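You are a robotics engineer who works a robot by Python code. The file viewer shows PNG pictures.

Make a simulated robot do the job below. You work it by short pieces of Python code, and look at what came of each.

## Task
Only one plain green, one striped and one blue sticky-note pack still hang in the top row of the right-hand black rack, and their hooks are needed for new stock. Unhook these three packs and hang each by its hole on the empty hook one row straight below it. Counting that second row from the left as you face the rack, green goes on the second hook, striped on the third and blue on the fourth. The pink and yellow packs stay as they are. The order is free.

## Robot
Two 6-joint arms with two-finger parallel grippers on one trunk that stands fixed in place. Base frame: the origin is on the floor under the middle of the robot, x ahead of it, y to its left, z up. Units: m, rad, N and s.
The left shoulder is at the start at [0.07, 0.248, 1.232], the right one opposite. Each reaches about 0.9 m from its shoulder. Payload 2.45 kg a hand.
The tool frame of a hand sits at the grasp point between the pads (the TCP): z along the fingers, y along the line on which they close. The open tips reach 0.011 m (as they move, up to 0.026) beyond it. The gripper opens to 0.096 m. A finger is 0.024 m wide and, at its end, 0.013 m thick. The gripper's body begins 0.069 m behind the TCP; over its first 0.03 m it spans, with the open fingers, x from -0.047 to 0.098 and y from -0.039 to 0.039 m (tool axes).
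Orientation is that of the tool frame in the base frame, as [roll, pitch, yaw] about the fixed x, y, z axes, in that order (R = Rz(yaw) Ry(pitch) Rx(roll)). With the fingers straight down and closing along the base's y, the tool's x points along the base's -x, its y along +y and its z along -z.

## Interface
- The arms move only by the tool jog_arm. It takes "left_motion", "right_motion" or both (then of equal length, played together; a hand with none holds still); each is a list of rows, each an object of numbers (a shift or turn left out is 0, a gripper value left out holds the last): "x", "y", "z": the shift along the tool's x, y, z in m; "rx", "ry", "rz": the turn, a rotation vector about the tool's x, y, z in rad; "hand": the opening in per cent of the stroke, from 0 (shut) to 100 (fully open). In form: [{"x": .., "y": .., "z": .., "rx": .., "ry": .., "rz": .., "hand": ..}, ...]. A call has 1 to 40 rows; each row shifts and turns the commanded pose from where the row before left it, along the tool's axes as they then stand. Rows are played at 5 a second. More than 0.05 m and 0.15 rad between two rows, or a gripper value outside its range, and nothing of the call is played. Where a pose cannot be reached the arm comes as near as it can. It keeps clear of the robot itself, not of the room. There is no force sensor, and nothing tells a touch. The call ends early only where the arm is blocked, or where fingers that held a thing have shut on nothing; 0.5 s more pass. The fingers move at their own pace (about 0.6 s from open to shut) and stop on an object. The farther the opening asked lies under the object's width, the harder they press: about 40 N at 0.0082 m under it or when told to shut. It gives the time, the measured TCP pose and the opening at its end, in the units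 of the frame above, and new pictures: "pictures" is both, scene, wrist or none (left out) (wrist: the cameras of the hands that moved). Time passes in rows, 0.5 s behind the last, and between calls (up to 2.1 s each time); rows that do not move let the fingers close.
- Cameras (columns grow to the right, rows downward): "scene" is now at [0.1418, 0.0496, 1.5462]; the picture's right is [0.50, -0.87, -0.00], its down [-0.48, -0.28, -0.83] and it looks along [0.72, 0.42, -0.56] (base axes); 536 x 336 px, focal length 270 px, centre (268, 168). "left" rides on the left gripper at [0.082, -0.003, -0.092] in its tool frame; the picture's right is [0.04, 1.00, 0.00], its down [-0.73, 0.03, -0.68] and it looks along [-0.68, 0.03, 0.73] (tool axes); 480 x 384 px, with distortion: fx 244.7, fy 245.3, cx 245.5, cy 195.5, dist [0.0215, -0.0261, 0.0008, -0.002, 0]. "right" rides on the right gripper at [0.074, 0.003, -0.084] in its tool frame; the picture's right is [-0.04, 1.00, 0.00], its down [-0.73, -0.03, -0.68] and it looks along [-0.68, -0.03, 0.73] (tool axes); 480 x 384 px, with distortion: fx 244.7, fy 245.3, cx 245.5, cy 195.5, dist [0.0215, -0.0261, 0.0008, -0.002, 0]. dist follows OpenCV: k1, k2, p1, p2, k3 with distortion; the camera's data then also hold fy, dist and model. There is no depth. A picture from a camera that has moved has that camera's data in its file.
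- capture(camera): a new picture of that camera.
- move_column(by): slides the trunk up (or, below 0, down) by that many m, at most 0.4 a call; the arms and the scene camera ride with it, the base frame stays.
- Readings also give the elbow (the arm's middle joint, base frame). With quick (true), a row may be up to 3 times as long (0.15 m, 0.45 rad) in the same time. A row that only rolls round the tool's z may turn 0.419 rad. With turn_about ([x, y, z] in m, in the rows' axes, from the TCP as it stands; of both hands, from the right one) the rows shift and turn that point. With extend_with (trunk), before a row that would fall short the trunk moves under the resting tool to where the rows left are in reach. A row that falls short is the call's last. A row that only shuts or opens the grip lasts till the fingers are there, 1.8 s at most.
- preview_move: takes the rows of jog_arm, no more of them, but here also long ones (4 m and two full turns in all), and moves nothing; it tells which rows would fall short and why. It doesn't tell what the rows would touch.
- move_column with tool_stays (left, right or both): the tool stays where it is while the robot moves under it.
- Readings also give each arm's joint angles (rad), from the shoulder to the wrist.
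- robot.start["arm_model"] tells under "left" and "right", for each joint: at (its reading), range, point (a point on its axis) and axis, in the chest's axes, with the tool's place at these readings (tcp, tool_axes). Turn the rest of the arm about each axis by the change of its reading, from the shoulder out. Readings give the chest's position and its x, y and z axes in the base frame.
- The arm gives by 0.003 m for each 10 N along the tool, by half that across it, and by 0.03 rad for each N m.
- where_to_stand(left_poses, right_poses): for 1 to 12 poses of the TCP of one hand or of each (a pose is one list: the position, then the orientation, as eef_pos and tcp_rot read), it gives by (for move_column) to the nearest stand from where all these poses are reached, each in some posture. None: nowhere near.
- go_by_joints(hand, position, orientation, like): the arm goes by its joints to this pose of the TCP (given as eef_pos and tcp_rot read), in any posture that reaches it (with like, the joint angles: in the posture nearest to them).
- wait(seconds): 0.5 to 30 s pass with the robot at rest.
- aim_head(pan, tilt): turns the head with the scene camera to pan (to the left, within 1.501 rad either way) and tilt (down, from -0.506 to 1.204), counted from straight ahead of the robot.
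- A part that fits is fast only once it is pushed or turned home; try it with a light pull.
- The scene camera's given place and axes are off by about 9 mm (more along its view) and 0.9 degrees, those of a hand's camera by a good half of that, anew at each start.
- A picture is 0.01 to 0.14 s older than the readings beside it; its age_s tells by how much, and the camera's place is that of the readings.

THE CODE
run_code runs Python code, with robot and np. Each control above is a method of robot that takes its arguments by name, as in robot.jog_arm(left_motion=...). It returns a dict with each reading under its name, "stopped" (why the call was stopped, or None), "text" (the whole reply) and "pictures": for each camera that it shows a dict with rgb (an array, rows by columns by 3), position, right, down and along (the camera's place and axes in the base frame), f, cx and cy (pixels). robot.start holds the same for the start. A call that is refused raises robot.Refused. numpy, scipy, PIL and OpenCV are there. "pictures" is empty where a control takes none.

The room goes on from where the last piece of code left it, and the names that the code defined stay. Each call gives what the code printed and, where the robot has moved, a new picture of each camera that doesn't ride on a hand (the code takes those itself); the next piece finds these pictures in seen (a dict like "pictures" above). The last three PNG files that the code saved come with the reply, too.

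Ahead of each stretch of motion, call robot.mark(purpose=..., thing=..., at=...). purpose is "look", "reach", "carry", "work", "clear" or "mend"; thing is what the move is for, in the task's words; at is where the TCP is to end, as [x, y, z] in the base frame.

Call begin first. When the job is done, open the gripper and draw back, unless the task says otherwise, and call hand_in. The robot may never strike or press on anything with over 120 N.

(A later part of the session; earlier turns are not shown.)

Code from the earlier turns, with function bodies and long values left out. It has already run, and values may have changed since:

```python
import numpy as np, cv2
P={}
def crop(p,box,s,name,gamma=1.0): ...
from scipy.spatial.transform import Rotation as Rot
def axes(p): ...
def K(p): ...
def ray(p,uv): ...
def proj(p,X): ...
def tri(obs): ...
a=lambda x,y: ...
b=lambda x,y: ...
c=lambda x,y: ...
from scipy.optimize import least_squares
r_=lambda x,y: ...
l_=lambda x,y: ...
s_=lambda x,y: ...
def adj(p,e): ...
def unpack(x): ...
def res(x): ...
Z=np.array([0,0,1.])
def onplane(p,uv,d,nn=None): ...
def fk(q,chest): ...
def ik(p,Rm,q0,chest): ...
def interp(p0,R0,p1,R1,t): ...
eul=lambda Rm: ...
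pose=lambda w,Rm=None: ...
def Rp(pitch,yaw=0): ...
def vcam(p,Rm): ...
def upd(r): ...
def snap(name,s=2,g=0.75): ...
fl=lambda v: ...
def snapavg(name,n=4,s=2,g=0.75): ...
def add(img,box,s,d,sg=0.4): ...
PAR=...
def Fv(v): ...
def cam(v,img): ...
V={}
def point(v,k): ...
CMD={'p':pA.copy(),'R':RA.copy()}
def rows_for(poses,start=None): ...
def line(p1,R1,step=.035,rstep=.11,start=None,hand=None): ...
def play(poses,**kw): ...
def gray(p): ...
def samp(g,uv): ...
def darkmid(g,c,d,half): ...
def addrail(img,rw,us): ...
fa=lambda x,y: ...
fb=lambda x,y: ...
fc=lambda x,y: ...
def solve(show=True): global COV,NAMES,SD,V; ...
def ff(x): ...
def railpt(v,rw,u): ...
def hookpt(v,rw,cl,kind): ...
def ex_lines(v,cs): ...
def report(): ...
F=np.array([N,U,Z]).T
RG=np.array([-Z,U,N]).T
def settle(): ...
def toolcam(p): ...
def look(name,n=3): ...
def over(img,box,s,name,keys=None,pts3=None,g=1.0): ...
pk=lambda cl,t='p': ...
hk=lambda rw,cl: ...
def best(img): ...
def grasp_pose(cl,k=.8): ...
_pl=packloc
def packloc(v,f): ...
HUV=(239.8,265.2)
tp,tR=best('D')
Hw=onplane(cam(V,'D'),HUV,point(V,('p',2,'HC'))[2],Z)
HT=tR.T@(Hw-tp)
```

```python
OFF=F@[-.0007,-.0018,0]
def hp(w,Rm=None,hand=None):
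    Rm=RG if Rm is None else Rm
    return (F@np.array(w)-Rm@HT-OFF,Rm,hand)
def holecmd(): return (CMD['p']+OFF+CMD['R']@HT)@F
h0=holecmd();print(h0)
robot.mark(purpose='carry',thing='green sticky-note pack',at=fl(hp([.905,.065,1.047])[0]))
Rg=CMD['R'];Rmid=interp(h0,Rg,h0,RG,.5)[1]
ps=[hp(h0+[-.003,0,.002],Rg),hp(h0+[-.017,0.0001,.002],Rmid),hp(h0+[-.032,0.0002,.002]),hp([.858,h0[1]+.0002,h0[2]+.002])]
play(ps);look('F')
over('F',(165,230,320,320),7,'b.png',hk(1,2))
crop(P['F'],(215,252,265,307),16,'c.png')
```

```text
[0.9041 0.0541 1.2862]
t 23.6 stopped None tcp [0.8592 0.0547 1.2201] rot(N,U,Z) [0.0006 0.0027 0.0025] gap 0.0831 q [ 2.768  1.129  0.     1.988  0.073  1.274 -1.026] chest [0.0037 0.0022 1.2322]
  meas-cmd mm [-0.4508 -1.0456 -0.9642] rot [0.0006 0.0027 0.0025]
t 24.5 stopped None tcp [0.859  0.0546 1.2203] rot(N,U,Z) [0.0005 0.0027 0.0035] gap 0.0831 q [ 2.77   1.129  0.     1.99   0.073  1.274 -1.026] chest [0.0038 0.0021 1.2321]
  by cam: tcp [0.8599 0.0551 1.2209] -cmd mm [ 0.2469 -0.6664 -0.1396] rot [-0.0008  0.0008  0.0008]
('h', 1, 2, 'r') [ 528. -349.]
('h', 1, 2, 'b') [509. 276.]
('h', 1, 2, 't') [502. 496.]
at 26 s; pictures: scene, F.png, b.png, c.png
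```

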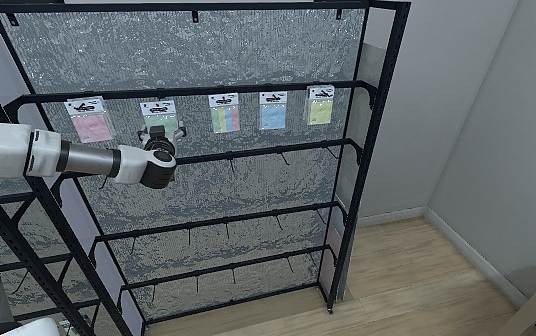

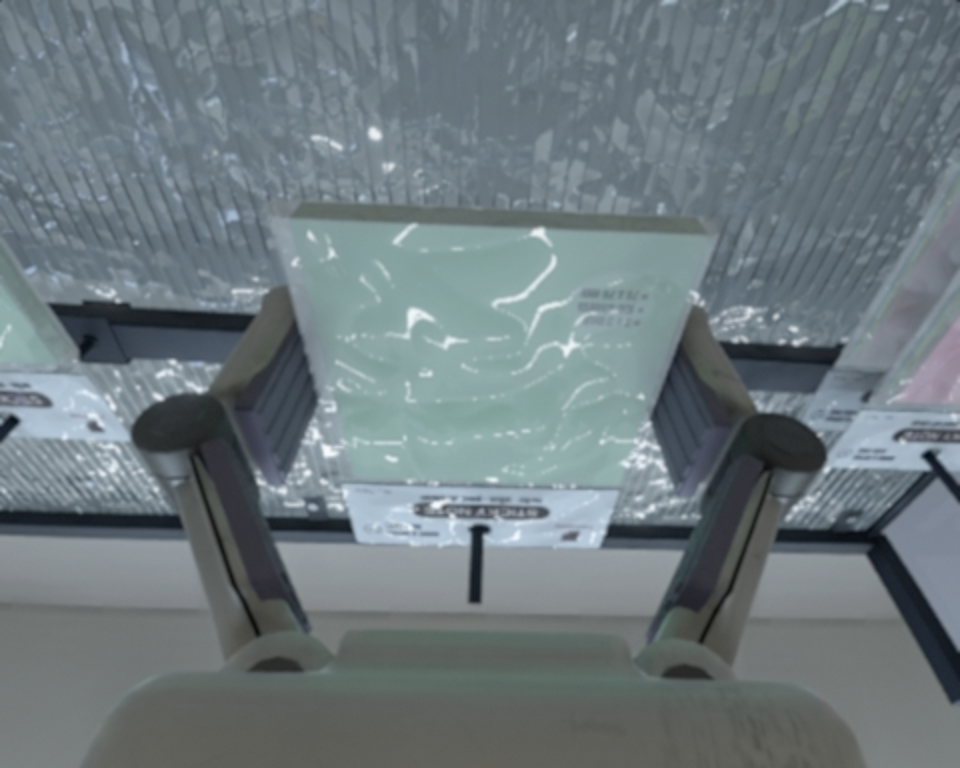

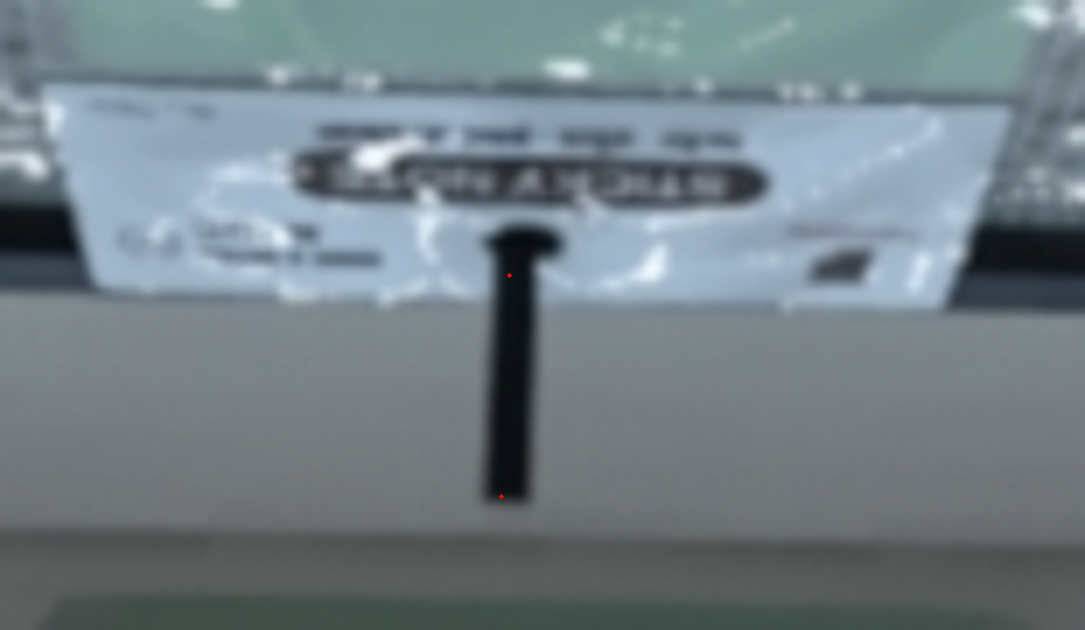

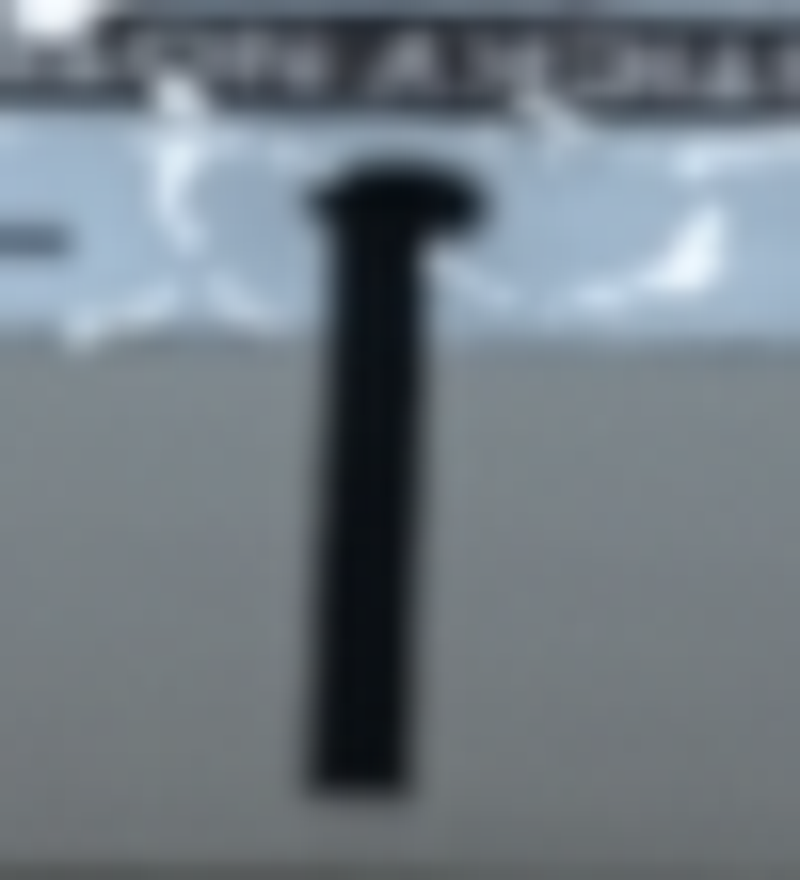

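```python
add('F',(215,252),16,{('h',1,2,'t'):(359,780,.6)})
for i in range(6):PAR['nF_%d'%i]=(0,.0006 if i<3 else .0015)
HUV=(215+397/16,252+202/16)
OFF=F@[-.0004,-.0012,-.0002]
b_,t_=[point(V,('h',1,2,k))@F for k in 'bt'];d_=(t_-b_)/np.linalg.norm(t_-b_)
ps=[hp(b_+d_*s) for s in (.002,.007,.012,.018,.026)]
ps+=[hp([.820,.055,1.301]),hp([.814,.056,1.285]),hp([.814,.058,1.255]),hp([.814,.061,1.22]),hp([.814,.064,1.188]),hp([.815,.065,1.168])]
print(robot.preview_move(left_motion=rows_for(ps))['text'])
play(ps);look('G')
over('G',(215,10,290,115),9,'b.png',hk(2,2))
```

```text
every row is in reach
t 31.8 stopped None tcp [0.8149 0.0644 1.1006] rot(N,U,Z) [-0.0003  0.0028  0.0053] gap 0.0831 q [ 2.412  1.114  0.     2.077 -0.108  1.522 -0.731] chest [0.0035 0.0021 1.2321]
  meas-cmd mm [-1.3938 -1.4531 -0.4608] rot [-0.0003  0.0028  0.0053]
t 32.5 stopped None tcp [0.8153 0.0641 1.1006] rot(N,U,Z) [0.     0.0028 0.0025] gap 0.0831 q [ 2.412  1.114  0.     2.077 -0.108  1.522 -0.731] chest [0.0038 0.0021 1.2321]
  by cam: tcp [0.8148 0.0644 1.1004] -cmd mm [-1.57   -1.4286 -0.6705] rot [-0.0002  0.0023  0.0021]
('h', 2, 2, 'r') [292.  45.]
('h', 2, 2, 'b') [309. 306.]
('h', 2, 2, 't') [304. 606.]
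at 34 s; pictures: scene, G.png, b.png
```

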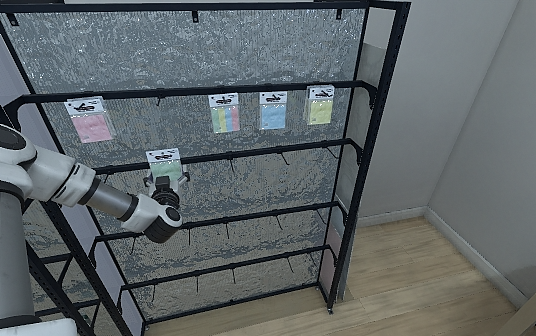

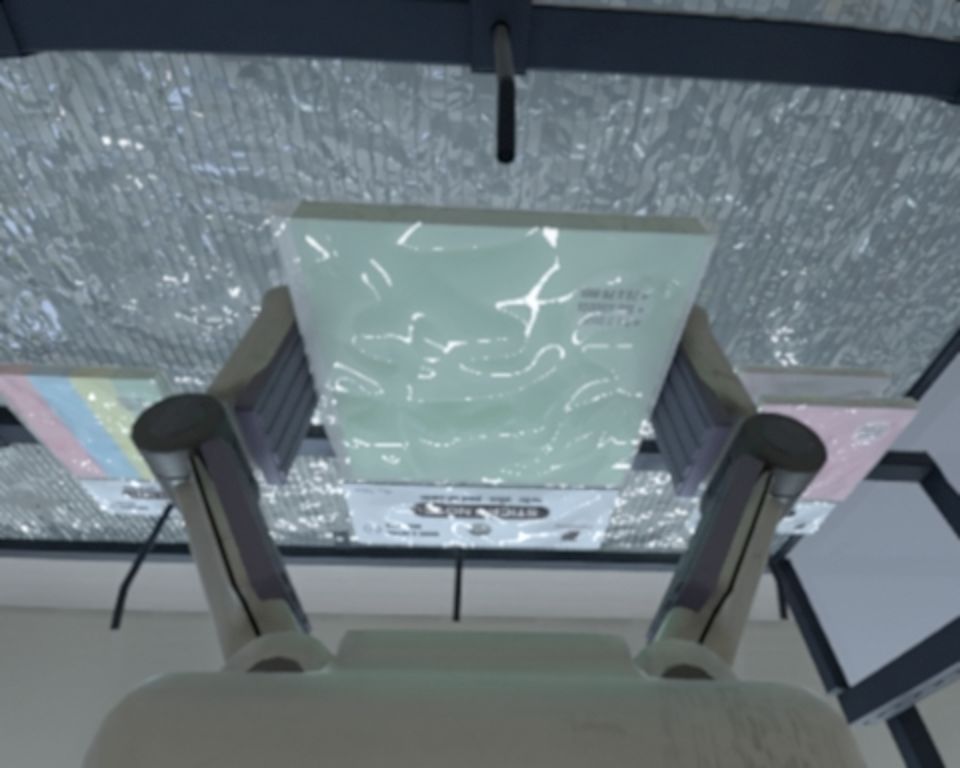

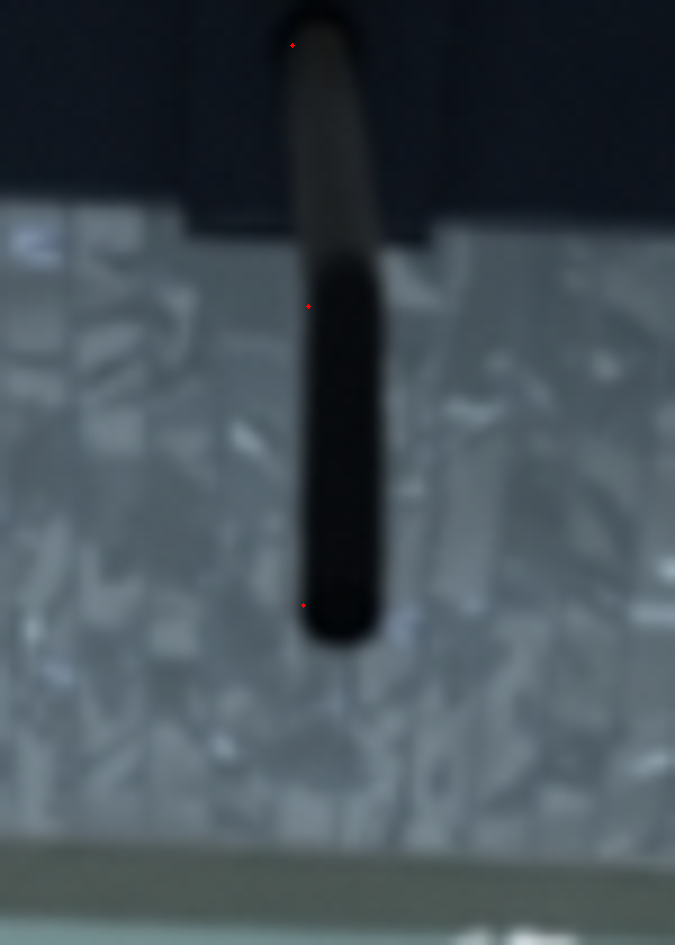

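```python
over('G',(30,225,110,325),9,'a.png',hk(1,3)+pk(3))
over('G',(205,245,265,320),12,'c.png',hk(1,2))
```

```text
('h', 1, 3, 'r') [643. -34.]
('h', 1, 3, 'b') [271. 621.]
('h', 1, 3, 't') [232. 797.]
('p', 3, 'hole') [483. 246.]
('p', 3, 'TL') [822. 296.]
('p', 3, 'TR') [204. 279.]
('p', 3, 'ML') [738. 143.]
('p', 3, 'MR') [ 70. 124.]
('p', 3, 'BL') [ 409. -331.]
('p', 3, 'BR') [-370. -354.]
('p', 3, 'logo') [719. 262.]
('p', 3, 'bar') [ 321. -218.]
('h', 1, 2, 'r') [ 318. -219.]
('h', 1, 2, 'b') [274. 544.]
('h', 1, 2, 't') [264. 767.]
at 34 s; pictures: a.png, c.png
```

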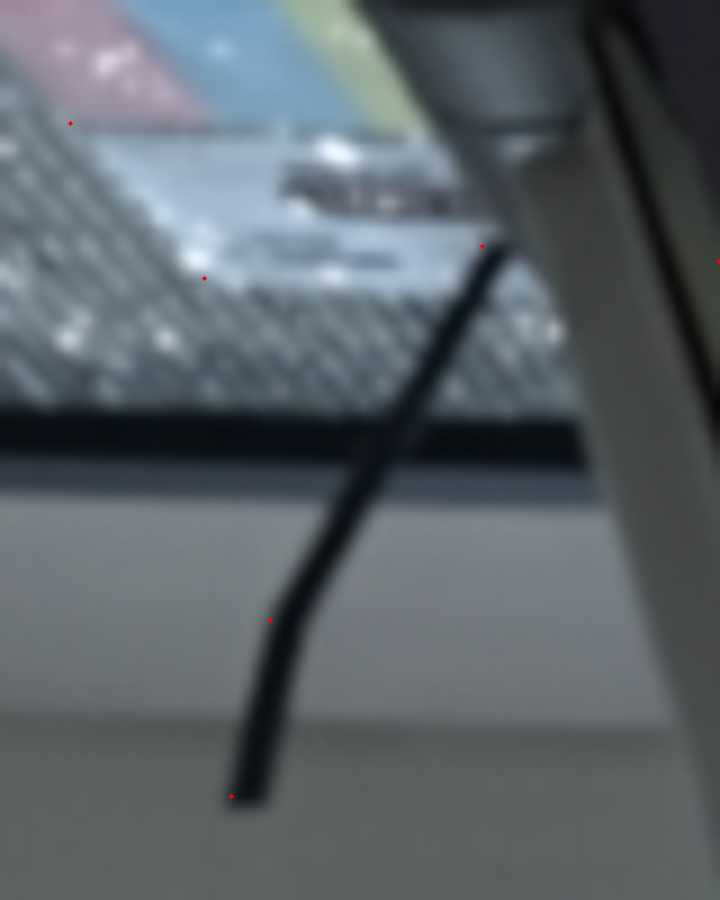

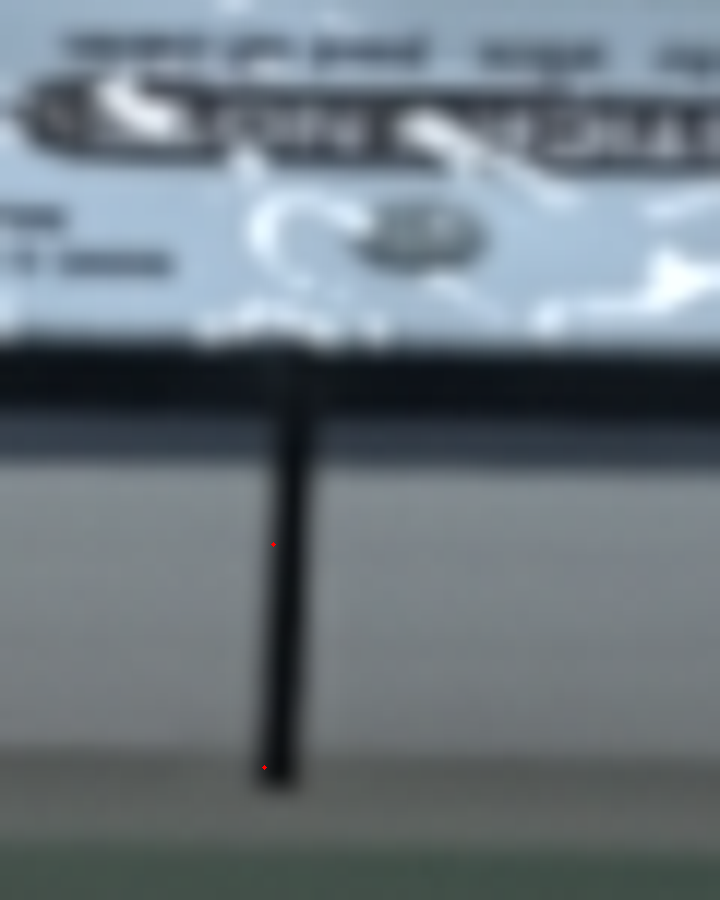

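```python
add('G',(215,10),9,{('h',2,2,'t'):(341,603),('h',2,2,'b'):(345,298,.7),('h',2,2,'r'):(318,45,.7)})
add('G',(30,225),9,{('h',1,3,'t'):(246,800),('h',1,3,'b'):(287,624,.6),('p',3,'hole'):(497,252,.7)})
add('G',(205,245),12,{('h',1,2,'t'):(276,783)})
def noise(im):
    for i in range(6):PAR['n%s_%d'%(im,i)]=(0,.0007 if i<3 else .0015)
noise('G');solve();report()
for im in 'G':
    tp,tR=best(im);print('off',(tp-CMD['p'])@F*1e3,Rot.from_matrix(tR@CMD['R'].T).as_rotvec()@F)
# pack in the hand
def inhand(feat):
    cm=cam(V,'T');ks=list(feat);Xl=np.array([packloc(V,k) for k in ks]);uv=np.array([feat[k] for k in ks]);B=RG.T@F
    f=lambda x:np.r_[(proj(cm,x[:3]+Rot.from_rotvec(x[3:]).apply(Xl)@B.T)-uv).ravel()/.4,x[3:]/.02]
    s=least_squares(f,[-.068,0,0,0,0,0]);print('inhand',s.x,np.abs(s.fun).max().round(1),np.sqrt(np.diag(np.linalg.inv(s.jac.T@s.jac))))
    return s.x[:3]+B@Rot.from_rotvec(s.x[3:]).apply(packloc(V,'HC'))
cc=lambda x,y:(165+x/7,230+y/7)
print(inhand({'OL':cc(770,186),'OR':cc(288,175),'ML':cc(1010,105),'MR':cc(42,86),'TL':cc(944,309),'TR':cc(96,293),'logo':cc(840,267),'bar':(613/2,308/2)}))
for x in(-.066,-.067,-.068):print(onplane(cam(V,'T'),HUV,x,np.array([1.,0,0])))
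```

```text
rms 0.4723311718861984 cost 109.04227572158703
th=0.7879(2.7) d0=0.9505(3.8) Lb=0.0889(2.8) Lt=0.1054(2.8) zt=0.0095(0.2) w=0.0421(0.2) ht=0.0099(0.3) hm=0.0245(0.3) hb=0.1083(0.4) tf=0.0050(0.8) logo_u=0.0307(0.2) logo_z=0.0022(0.3) bar_u=0.0234(0.3) bar_z=-0.0920(0.4) wb=0.0395(0.3) z1=1.2842(1.0) dd1=-0.0026(3.6) z2=1.0478(1.1) dd2=0.0011(3.4) z3=0.7389(4.0) dd3=-0.0001(3.3) z4=0.4331(7.7) dd4=0.0015(3.8) eS0=0.0007(3.0) eS1=0.0056(3.2) eS2=-0.0109(2.4) eS3=0.0022(3.9) eS4=-0.0146(3.5) eS5=-0.0171(2.2) eL0=0.0007(0.3) eL1=0.0015(0.9) eL2=0.0050(0.9) eL3=0.0003(2.7) eL4=0.0007(1.8) eL5=-0.0055(1.3) fL=0.0007(2.3) u21=0.2637(3.7) u22=0.0657(2.5) u23=-0.1296(2.5) u24=-0.3152(2.8) u25=-0.4963(3.4) u13=-0.1217(2.4) p3l=0.0498(0.8) p3rn=-0.0138(3.9) p3ru=-0.0001(10.6) p3rz=0.0132(8.8) u15=-0.4369(2.9) u14=-0.2710(2.5) p4l=0.0542(1.1) p4rn=0.0147(4.8) p4ru=0.0112(10.4) p4rz=-0.0266(8.2) p5l=0.0428(2.5) p5rn=0.0050(8.4) p5ru=0.0246(20.1) p5rz=0.0244(20.3) u12=0.0544(2.4) p2l=0.0432(0.9) p2rn=-0.0122(3.2) p2ru=0.0023(8.5) p2rz=-0.0430(4.8) pit=0.0021(4.2) hp21=-0.0001(6.0) hy21=0.0005(6.0) dl21=-0.0035(4.7) hp22=0.0008(3.9) hy22=-0.0018(4.1) dl22=0.0052(3.0) hp23=0.0005(5.2) hy23=0.0011(5.5) dl23=0.0051(3.1) hp24=-0.0000(4.9) hy24=0.0009(5.7) dl24=0.0050(2.9) hp25=-0.0013(5.8) hy25=-0.0004(5.9) dl25=0.0046(3.1) hp13=-0.0026(3.8) hy13=-0.0002(4.6) dl13=0.0122(2.9) hp15=-0.0009(4.5) hy15=-0.0005(5.9) dl15=0.0032(3.0) hp14=0.0011(4.2) hy14=-0.0006(5.8) dl14=0.0030(2.9) hp12=0.0041(4.9) hy12=0.0026(4.0) dl12=0.0030(2.9) rz1=0.0028(0.5) rz2=0.0009(0.6) rz3=0.0015(2.2) rz4=-0.0009(3.5) rn=0.0097(1.0) sz1=0.0234(1.8) sn1=-0.0002(2.4) sz2=-0.0009(2.4) sn2=0.0004(2.6) sz3=0.0252(4.6) sn3=0.0001(2.7) sz4=0.0021(6.4) sn4=-0.0003(2.7) ow=0.0221(0.1) oz=-0.0114(0.3) wm=0.0410(5.0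)
  out D ('p', 2, 'ML') [ 1.  -0.2]
  out D ('p', 2, 'HC') [ 0.3 -1.2]
(1, 2) r[0.9479 0.0547 1.2878] b[0.856  0.0544 1.2884] t[0.8395 0.0544 1.298 ]
(1, 3) r[ 0.9479 -0.1215  1.2837] b[ 0.8468 -0.1215  1.2836] t[ 0.8302 -0.1215  1.2931]
(1, 4) r[ 0.948  -0.2707  1.2802] b[ 0.8561 -0.2707  1.2805] t[ 0.8396 -0.2707  1.2901]
(2, 2) r[0.9516 0.066  1.0476] b[0.8575 0.0661 1.0479] t[0.841  0.0661 1.0575]
(2, 3) r[ 0.9516 -0.1294  1.0478] b[ 0.8576 -0.1295  1.0481] t[ 0.8411 -0.1295  1.0576]
(2, 4) r[ 0.9516 -0.3149  1.048 ] b[ 0.8577 -0.3151  1.0482] t[ 0.8412 -0.3151  1.0577]
pack 2 [0.9047 0.0546 1.2881] [np.float64(-0.0122), np.float64(0.0023), np.float64(-0.0428)]
pack 3 [ 0.8982 -0.1215  1.2837] [np.float64(-0.0138), np.float64(-0.0001), np.float64(0.0135)]
pack 4 [ 0.8938 -0.2707  1.2804] [np.float64(0.0147), np.float64(0.0112), np.float64(-0.0263)]
off [-1.117  -2.3026 -1.0617] [0.0004 0.0028 0.0012]
inhand [-0.0687  0.0006 -0.0002  0.0095 -0.0043 -0.0137] 2.9 [0.0003 0.0001 0.0002 0.0026 0.0046 0.0034]
[-0.0667  0.0006 -0.0002]
[-0.066   0.0003 -0.0012]
[-0.067   0.0003 -0.0006]
[-0.068   0.0003  0.    ]
at 34 s; pictures: none, as the robot has not moved
```

```python
HT=np.array([-.0668,.0003,-.0005]);OFF=F@[-.001,-.0024,-.0011]
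b_,t_=[point(V,('h',2,2,k))@F for k in 'bt'];d_=(t_-b_)/np.linalg.norm(t_-b_)
ps=[hp(t_+w) for w in ([-.025,0,.085],[-.024,0,.055],[-.022,0,.028],[-.018,0,.012],[-.012,0,.005],[-.006,0,.002],[-.0025,0,.0005])]
play(ps);look('H')
over('H',(215,245,265,285),20,'c.png',hk(2,2))
over('H',(0,170,110,290),8,'b.png',hk(2,3))
```

```text
t 35.8 stopped None tcp [0.8386 0.0676 0.9927] rot(N,U,Z) [0.0007 0.0027 0.0015] gap 0.0831 q [ 1.946  0.853  0.     1.824 -0.026  1.566 -0.278] chest [0.0036 0.0016 1.2314]
  meas-cmd mm [-1.3902 -0.6132  0.4333] rot [0.0007 0.0027 0.0015]
t 36.5 stopped None tcp [0.8386 0.0678 0.9929] rot(N,U,Z) [0.0002 0.0018 0.0035] gap 0.0831 q [ 1.948  0.853  0.     1.826 -0.028  1.566 -0.279] chest [0.0037 0.0018 1.2314]
  by cam: tcp [0.839  0.0695 0.9921] -cmd mm [-0.953   1.286  -0.1677] rot [0.0005 0.0011 0.0031]
('h', 2, 2, 'r') [  462. -1801.]
('h', 2, 2, 'b') [ 408. -275.]
('h', 2, 2, 't') [389. 298.]
('h', 2, 3, 'r') [ 251. -179.]
('h', 2, 3, 'b') [-405.  423.]
('h', 2, 3, 't') [-472.  648.]
at 37 s; pictures: scene, H.png, c.png, b.png
```

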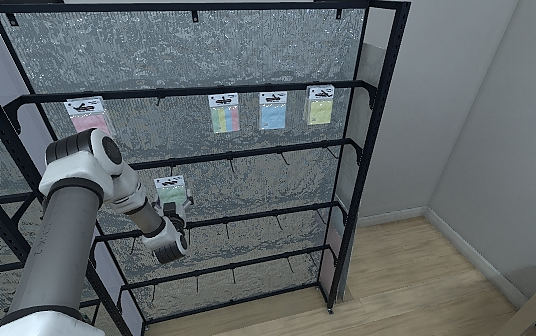

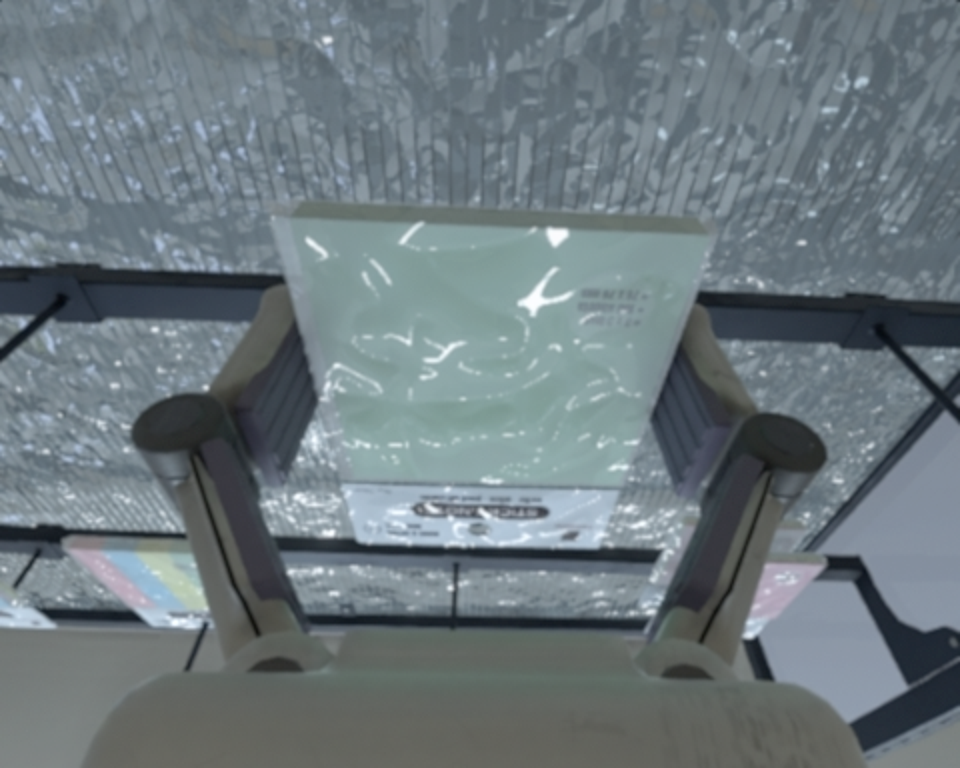

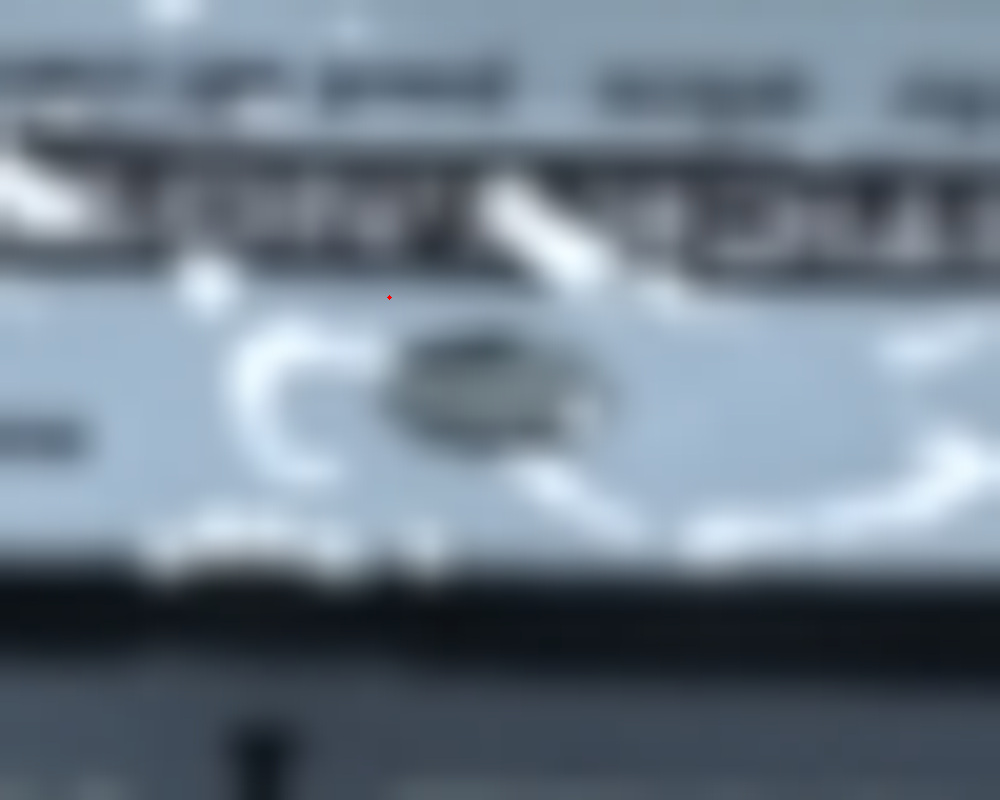

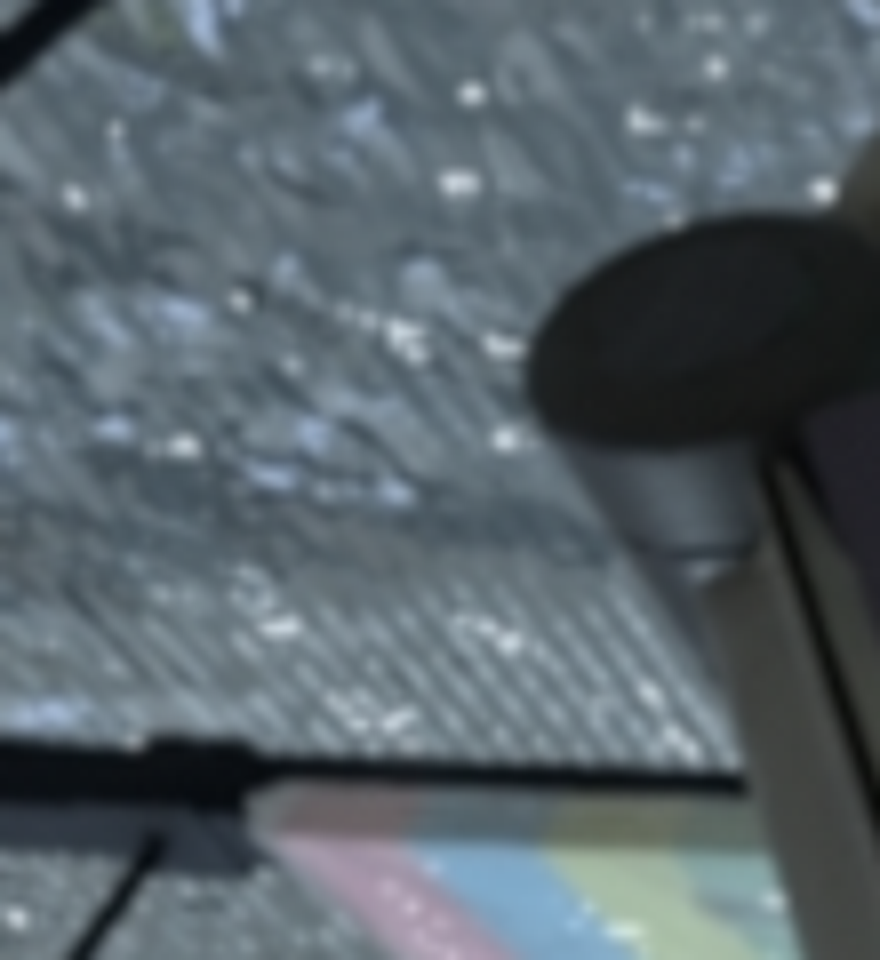

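```python
over('H',(0,125,70,190),12,'a.png',hk(2,3),pts3=[Fv(V)@hookpt(V,2,3,l) for l in(.01,.02,.03)],g=.6)
over('H',(200,270,260,320),14,'c.png',hk(1,2),pts3=[Fv(V)@hookpt(V,1,2,l) for l in(.02,.04)],g=.7)
over('H',(0,255,125,345),8,'b.png',hk(1,4)+pk(3),g=.7)
```

```text
('h', 2, 3, 'r') [376. 272.]
('h', 2, 3, 'b') [-608. 1175.]
('h', 2, 3, 't') [-707. 1512.]
('h', 1, 2, 'r') [386. 163.]
('h', 1, 2, 'b') [ 331. 1067.]
('h', 1, 2, 't') [ 320. 1297.]
('h', 1, 4, 'r') [150. 158.]
('h', 1, 4, 'b') [-176.  651.]
('h', 1, 4, 't') [-199.  773.]
('p', 3, 'hole') [820. 444.]
('p', 3, 'TL') [1071.  472.]
('p', 3, 'TR') [608. 460.]
('p', 3, 'ML') [1016.  390.]
('p', 3, 'MR') [521. 376.]
('p', 3, 'BL') [807. 163.]
('p', 3, 'BR') [245. 146.]
('p', 3, 'logo') [996. 454.]
('p', 3, 'bar') [737. 218.]
at 37 s; pictures: a.png, c.png, b.png
```

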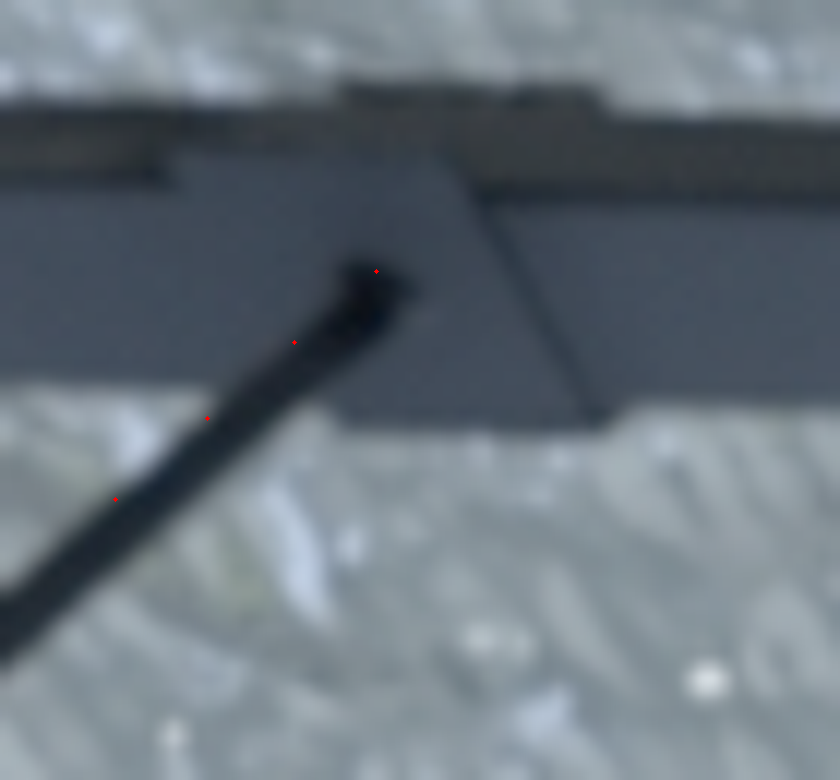

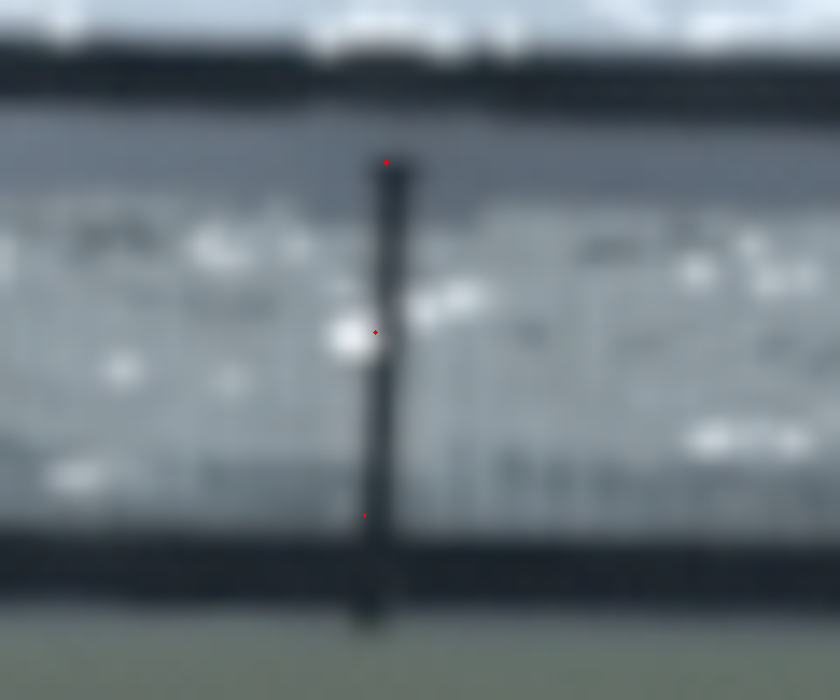

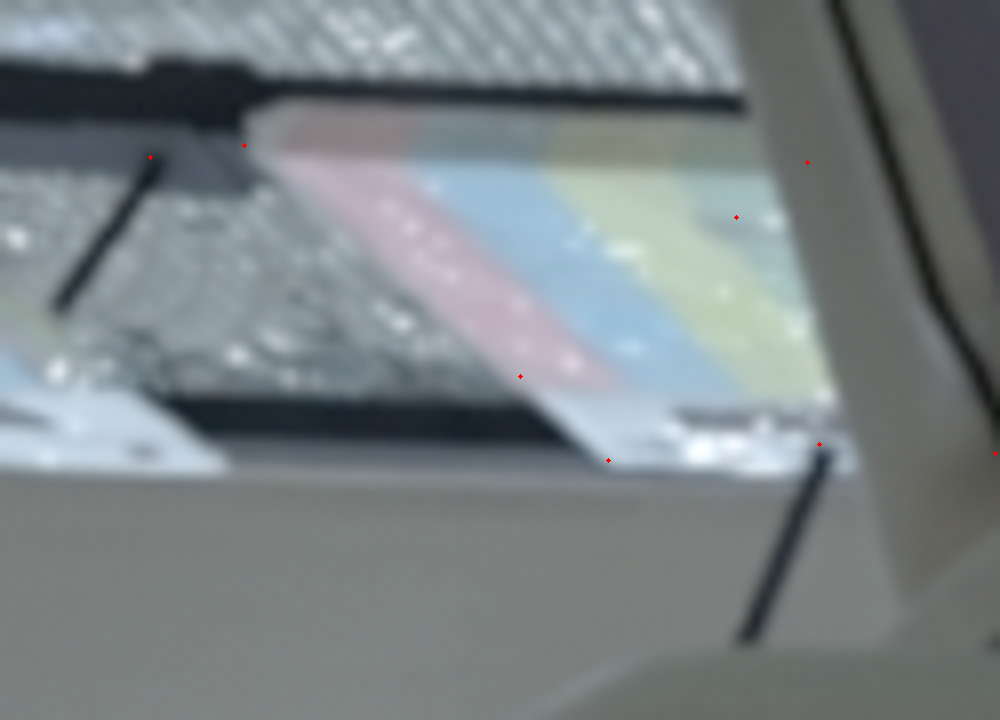

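```python
add('H',(0,125),12,{('h',2,3,'r'):(376,288,.6)})
add('H',(200,270),14,{('h',1,2,'r'):(395,172,.5)})
add('H',(0,255),8,{('h',1,4,'r'):(158,163,.7),('p',3,'hole'):(824,453,.6),('p',3,'TR'):(612,467,.7),('p',4,'logo'):(146,452,.6)})
noise('H');PAR['nH_0']=(0,.001);solve(False)
def where(im,rw,cl):
    tp,tR=best(im);print('off',(tp-CMD['p'])@F*1e3,Rot.from_matrix(tR@CMD['R'].T).as_rotvec()@F)
    h=(tp+tR@HT)@F;print('hole',h,'hole-tip mm',(h-point(V,('h',rw,cl,'t'))@F)*1e3,'tip px',proj(cam(V,im),point(V,('h',rw,cl,'t'))),'hole px',HUV)
    return F@h-(CMD['p']+CMD['R']@HT)
o_=where('H',2,2);print(o_@F)
```

```text
rms 0.47056530191168067 cost 110.22652213146307
  out D ('p', 2, 'ML') [ 1.  -0.2]
  out D ('p', 2, 'HC') [ 0.3 -1.2]
off [-0.5637  0.7913 -0.4615] [0.0014 0.0017 0.0031]
hole [0.839  0.0692 1.0586] hole-tip mm [-1.6659  3.0865  1.2393] tip px [[235.2993 261.209 ]] hole px (239.8125, 264.625)
[-0.0005  0.0007 -0.0005]
at 37 s; pictures: none, as the robot has not moved
```

```python
OFF=F@[-.0006,-.0004,-.0004]
b_,t_=[point(V,('h',2,2,k))@F for k in 'bt'];d_=(t_-b_)/np.linalg.norm(t_-b_);print(holecmd()-t_)
ps=[hp(t_+d_*s) for s in (.0012,-.002,-.006)]
play(ps);snapavg('I',2)
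over('I',(215,245,265,285),20,'c.png',hk(2,2))
```

```text
[-0.0018  0.002   0.0013]
t 37.7 stopped None tcp [0.8473 0.0666 0.988 ] rot(N,U,Z) [0.0008 0.0027 0.0025] gap 0.0831 q [ 1.925  0.834  0.     1.791 -0.012  1.546 -0.258] chest [0.0037 0.0019 1.2314]
  meas-cmd mm [0.3725 0.376  0.0436] rot [0.0008 0.0027 0.0025]
('h', 2, 2, 'r') [  523. -1616.]
('h', 2, 2, 'b') [490.   6.]
('h', 2, 2, 't') [473. 602.]
at 39 s; pictures: scene, I.png, c.png
```

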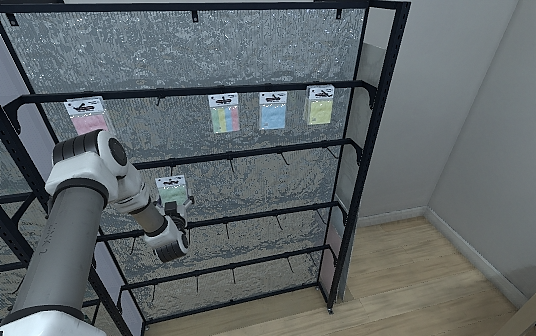

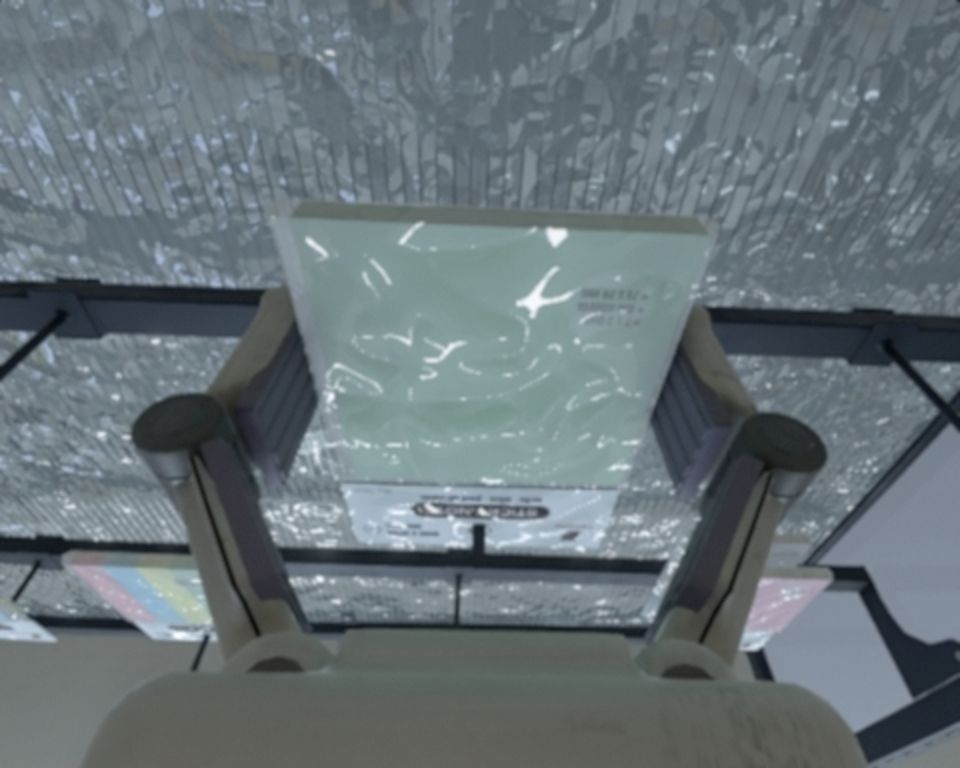

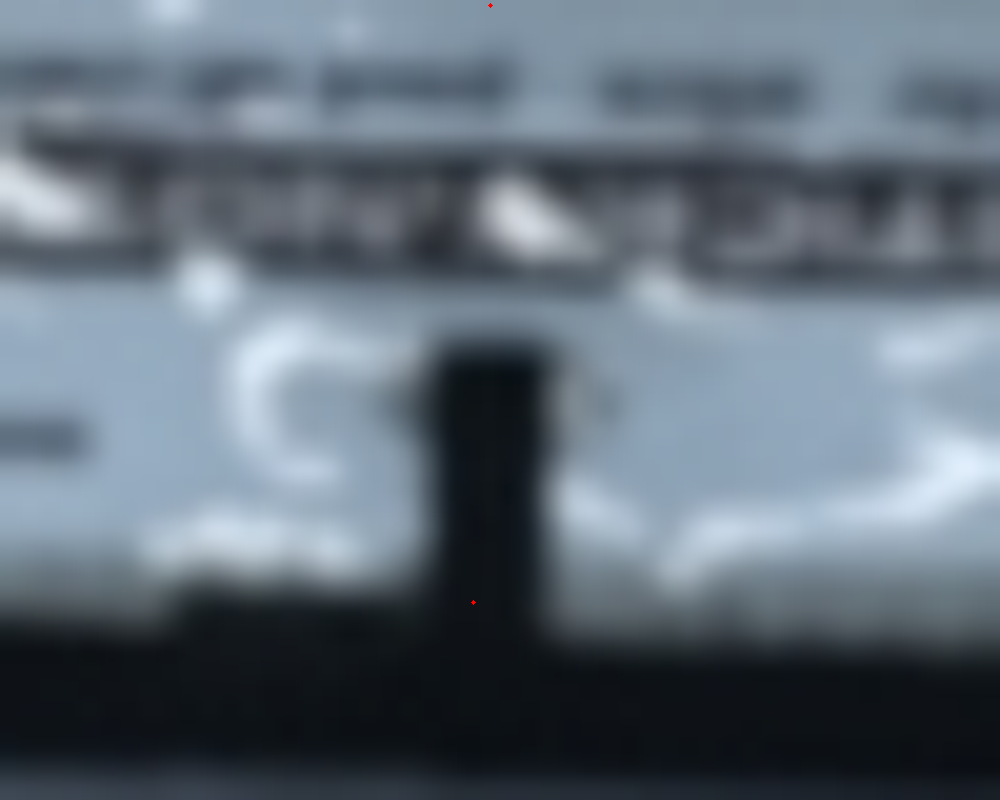

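```python
ps=[hp(t_+d_*s) for s in (-.0105,-.015)]+[hp(b_+w) for w in([.0005,0,.0002],[.006,0,0],[.019,0,0],[.034,0,0],[.045,0,-.0003],[.048,0,-.0015])]
r=play(ps,pictures='wrist');crop(r['pictures']['left'],(0,0,480,384),2,'a.png',.75)
```

```text
t 43.4 stopped None tcp [0.9067 0.0664 0.9792] rot(N,U,Z) [0.0003 0.0018 0.0005] gap 0.0831 q [ 1.848  0.789  0.     1.55   0.021  1.358 -0.199] chest [0.0039 0.0019 1.2314]
  meas-cmd mm [ 0.3842  0.1955 -0.6935] rot [0.0003 0.0018 0.0005]
at 44 s; pictures: scene, a.png
```

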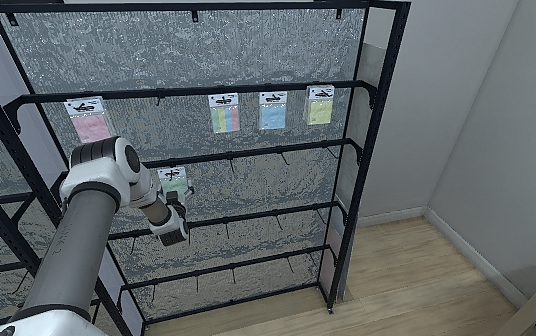

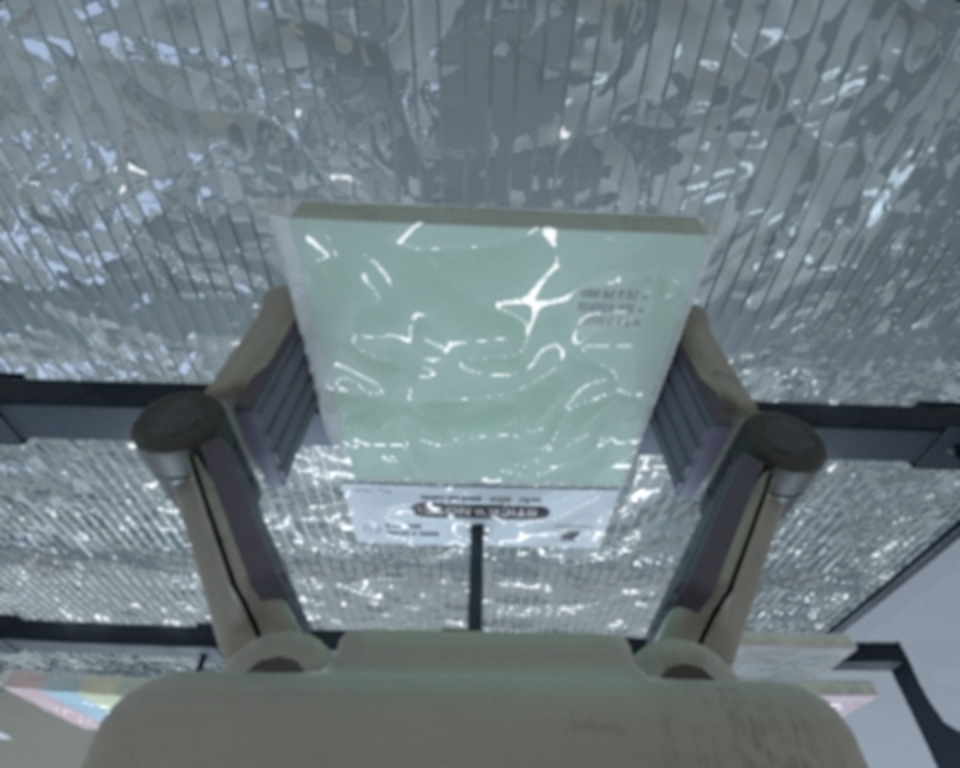

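```python
from scipy.interpolate import PchipInterpolator
def curve(ws,step=.036,R1=None):
    ws=np.array([CMD['p']@F]+[np.array(w)-OFF@F for w in ws]);s=np.r_[0,np.cumsum(np.linalg.norm(np.diff(ws,axis=0),axis=1))]
    f=PchipInterpolator(s,ws);n=int(np.ceil(s[-1]/step));R1=RG if R1 is None else R1
    return [(F@f(s[-1]*(i+1)/n),interp(Z,CMD['R'],Z,R1,(i+1)/n)[1],None) for i in range(n)]
def release(thing,back):
    w=(CMD['p']+OFF)@F
    robot.mark(purpose='clear',thing=thing,at=fl(F@(w+back[-1])))
    return play([(CMD['p'],CMD['R'],100)]+[(CMD['p']+F@np.array(d),CMD['R'],None) for d in back],pictures='wrist')
r=release('green sticky-note pack',[[-.015,0,0],[-.045,0,0],[-.075,-.012,.006]])
crop(r['pictures']['left'],(0,0,480,384),2,'a.png',.75)
pg,Rg=grasp_pose(3);g=pg@F;print(g)
OFF=F@[-.0005,-.0008,-.0002]
ps=curve([[.806,.025,1.015],[.797,-.025,1.08],[.800,-.09,1.17],[.815,g[1]+.004,g[2]-.006],[.835,g[1],g[2]]],R1=Rg)
pv=robot.preview_move(left_motion=rows_for(ps))['text'];print(pv)
if r['stopped'] is None and 'every row' in pv:
    robot.mark(purpose='reach',thing='striped sticky-note pack',at=fl(pg))
    play(ps);look('J')
```

```text
t 45.8 stopped None tcp [0.8292 0.0545 0.9861] rot(N,U,Z) [0.0001 0.0058 0.0055] gap 0.0959 q [ 1.92   0.796  0.     1.841  0.024  1.595 -0.244] chest [0.0038 0.0011 1.2314]
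  meas-cmd mm [-2.0712  0.2794  0.2065] rot [0.0001 0.0058 0.0055]
[ 0.8979 -0.1224  1.2154]
every row is in reach
t 49.0 stopped None tcp [ 0.8381 -0.1227  1.2152] rot(N,U,Z) [-0.0105  0.0024  0.0073] gap 0.0959 q [ 2.379  0.342  0.     1.833  0.565  1.258 -0.468] chest [0.0065 0.0012 1.2319]
  meas-cmd mm [ 2.57   -1.12   -0.3875] rot [ 0.0002  0.0024 -0.0022]
t 49.6 stopped None tcp [ 0.8378 -0.1224  1.2154] rot(N,U,Z) [-0.0117  0.0018  0.0063] gap 0.0959 q [ 2.379  0.344  0.     1.833  0.562  1.258 -0.468] chest [0.0062 0.0008 1.2319]
  by cam: tcp [ 0.8352 -0.1214  1.216 ] -cmd mm [-0.3183  0.1689  0.4391] rot [ 0.0006  0.0004 -0.0042]
at 50 s; pictures: scene, a.png, J.png
```

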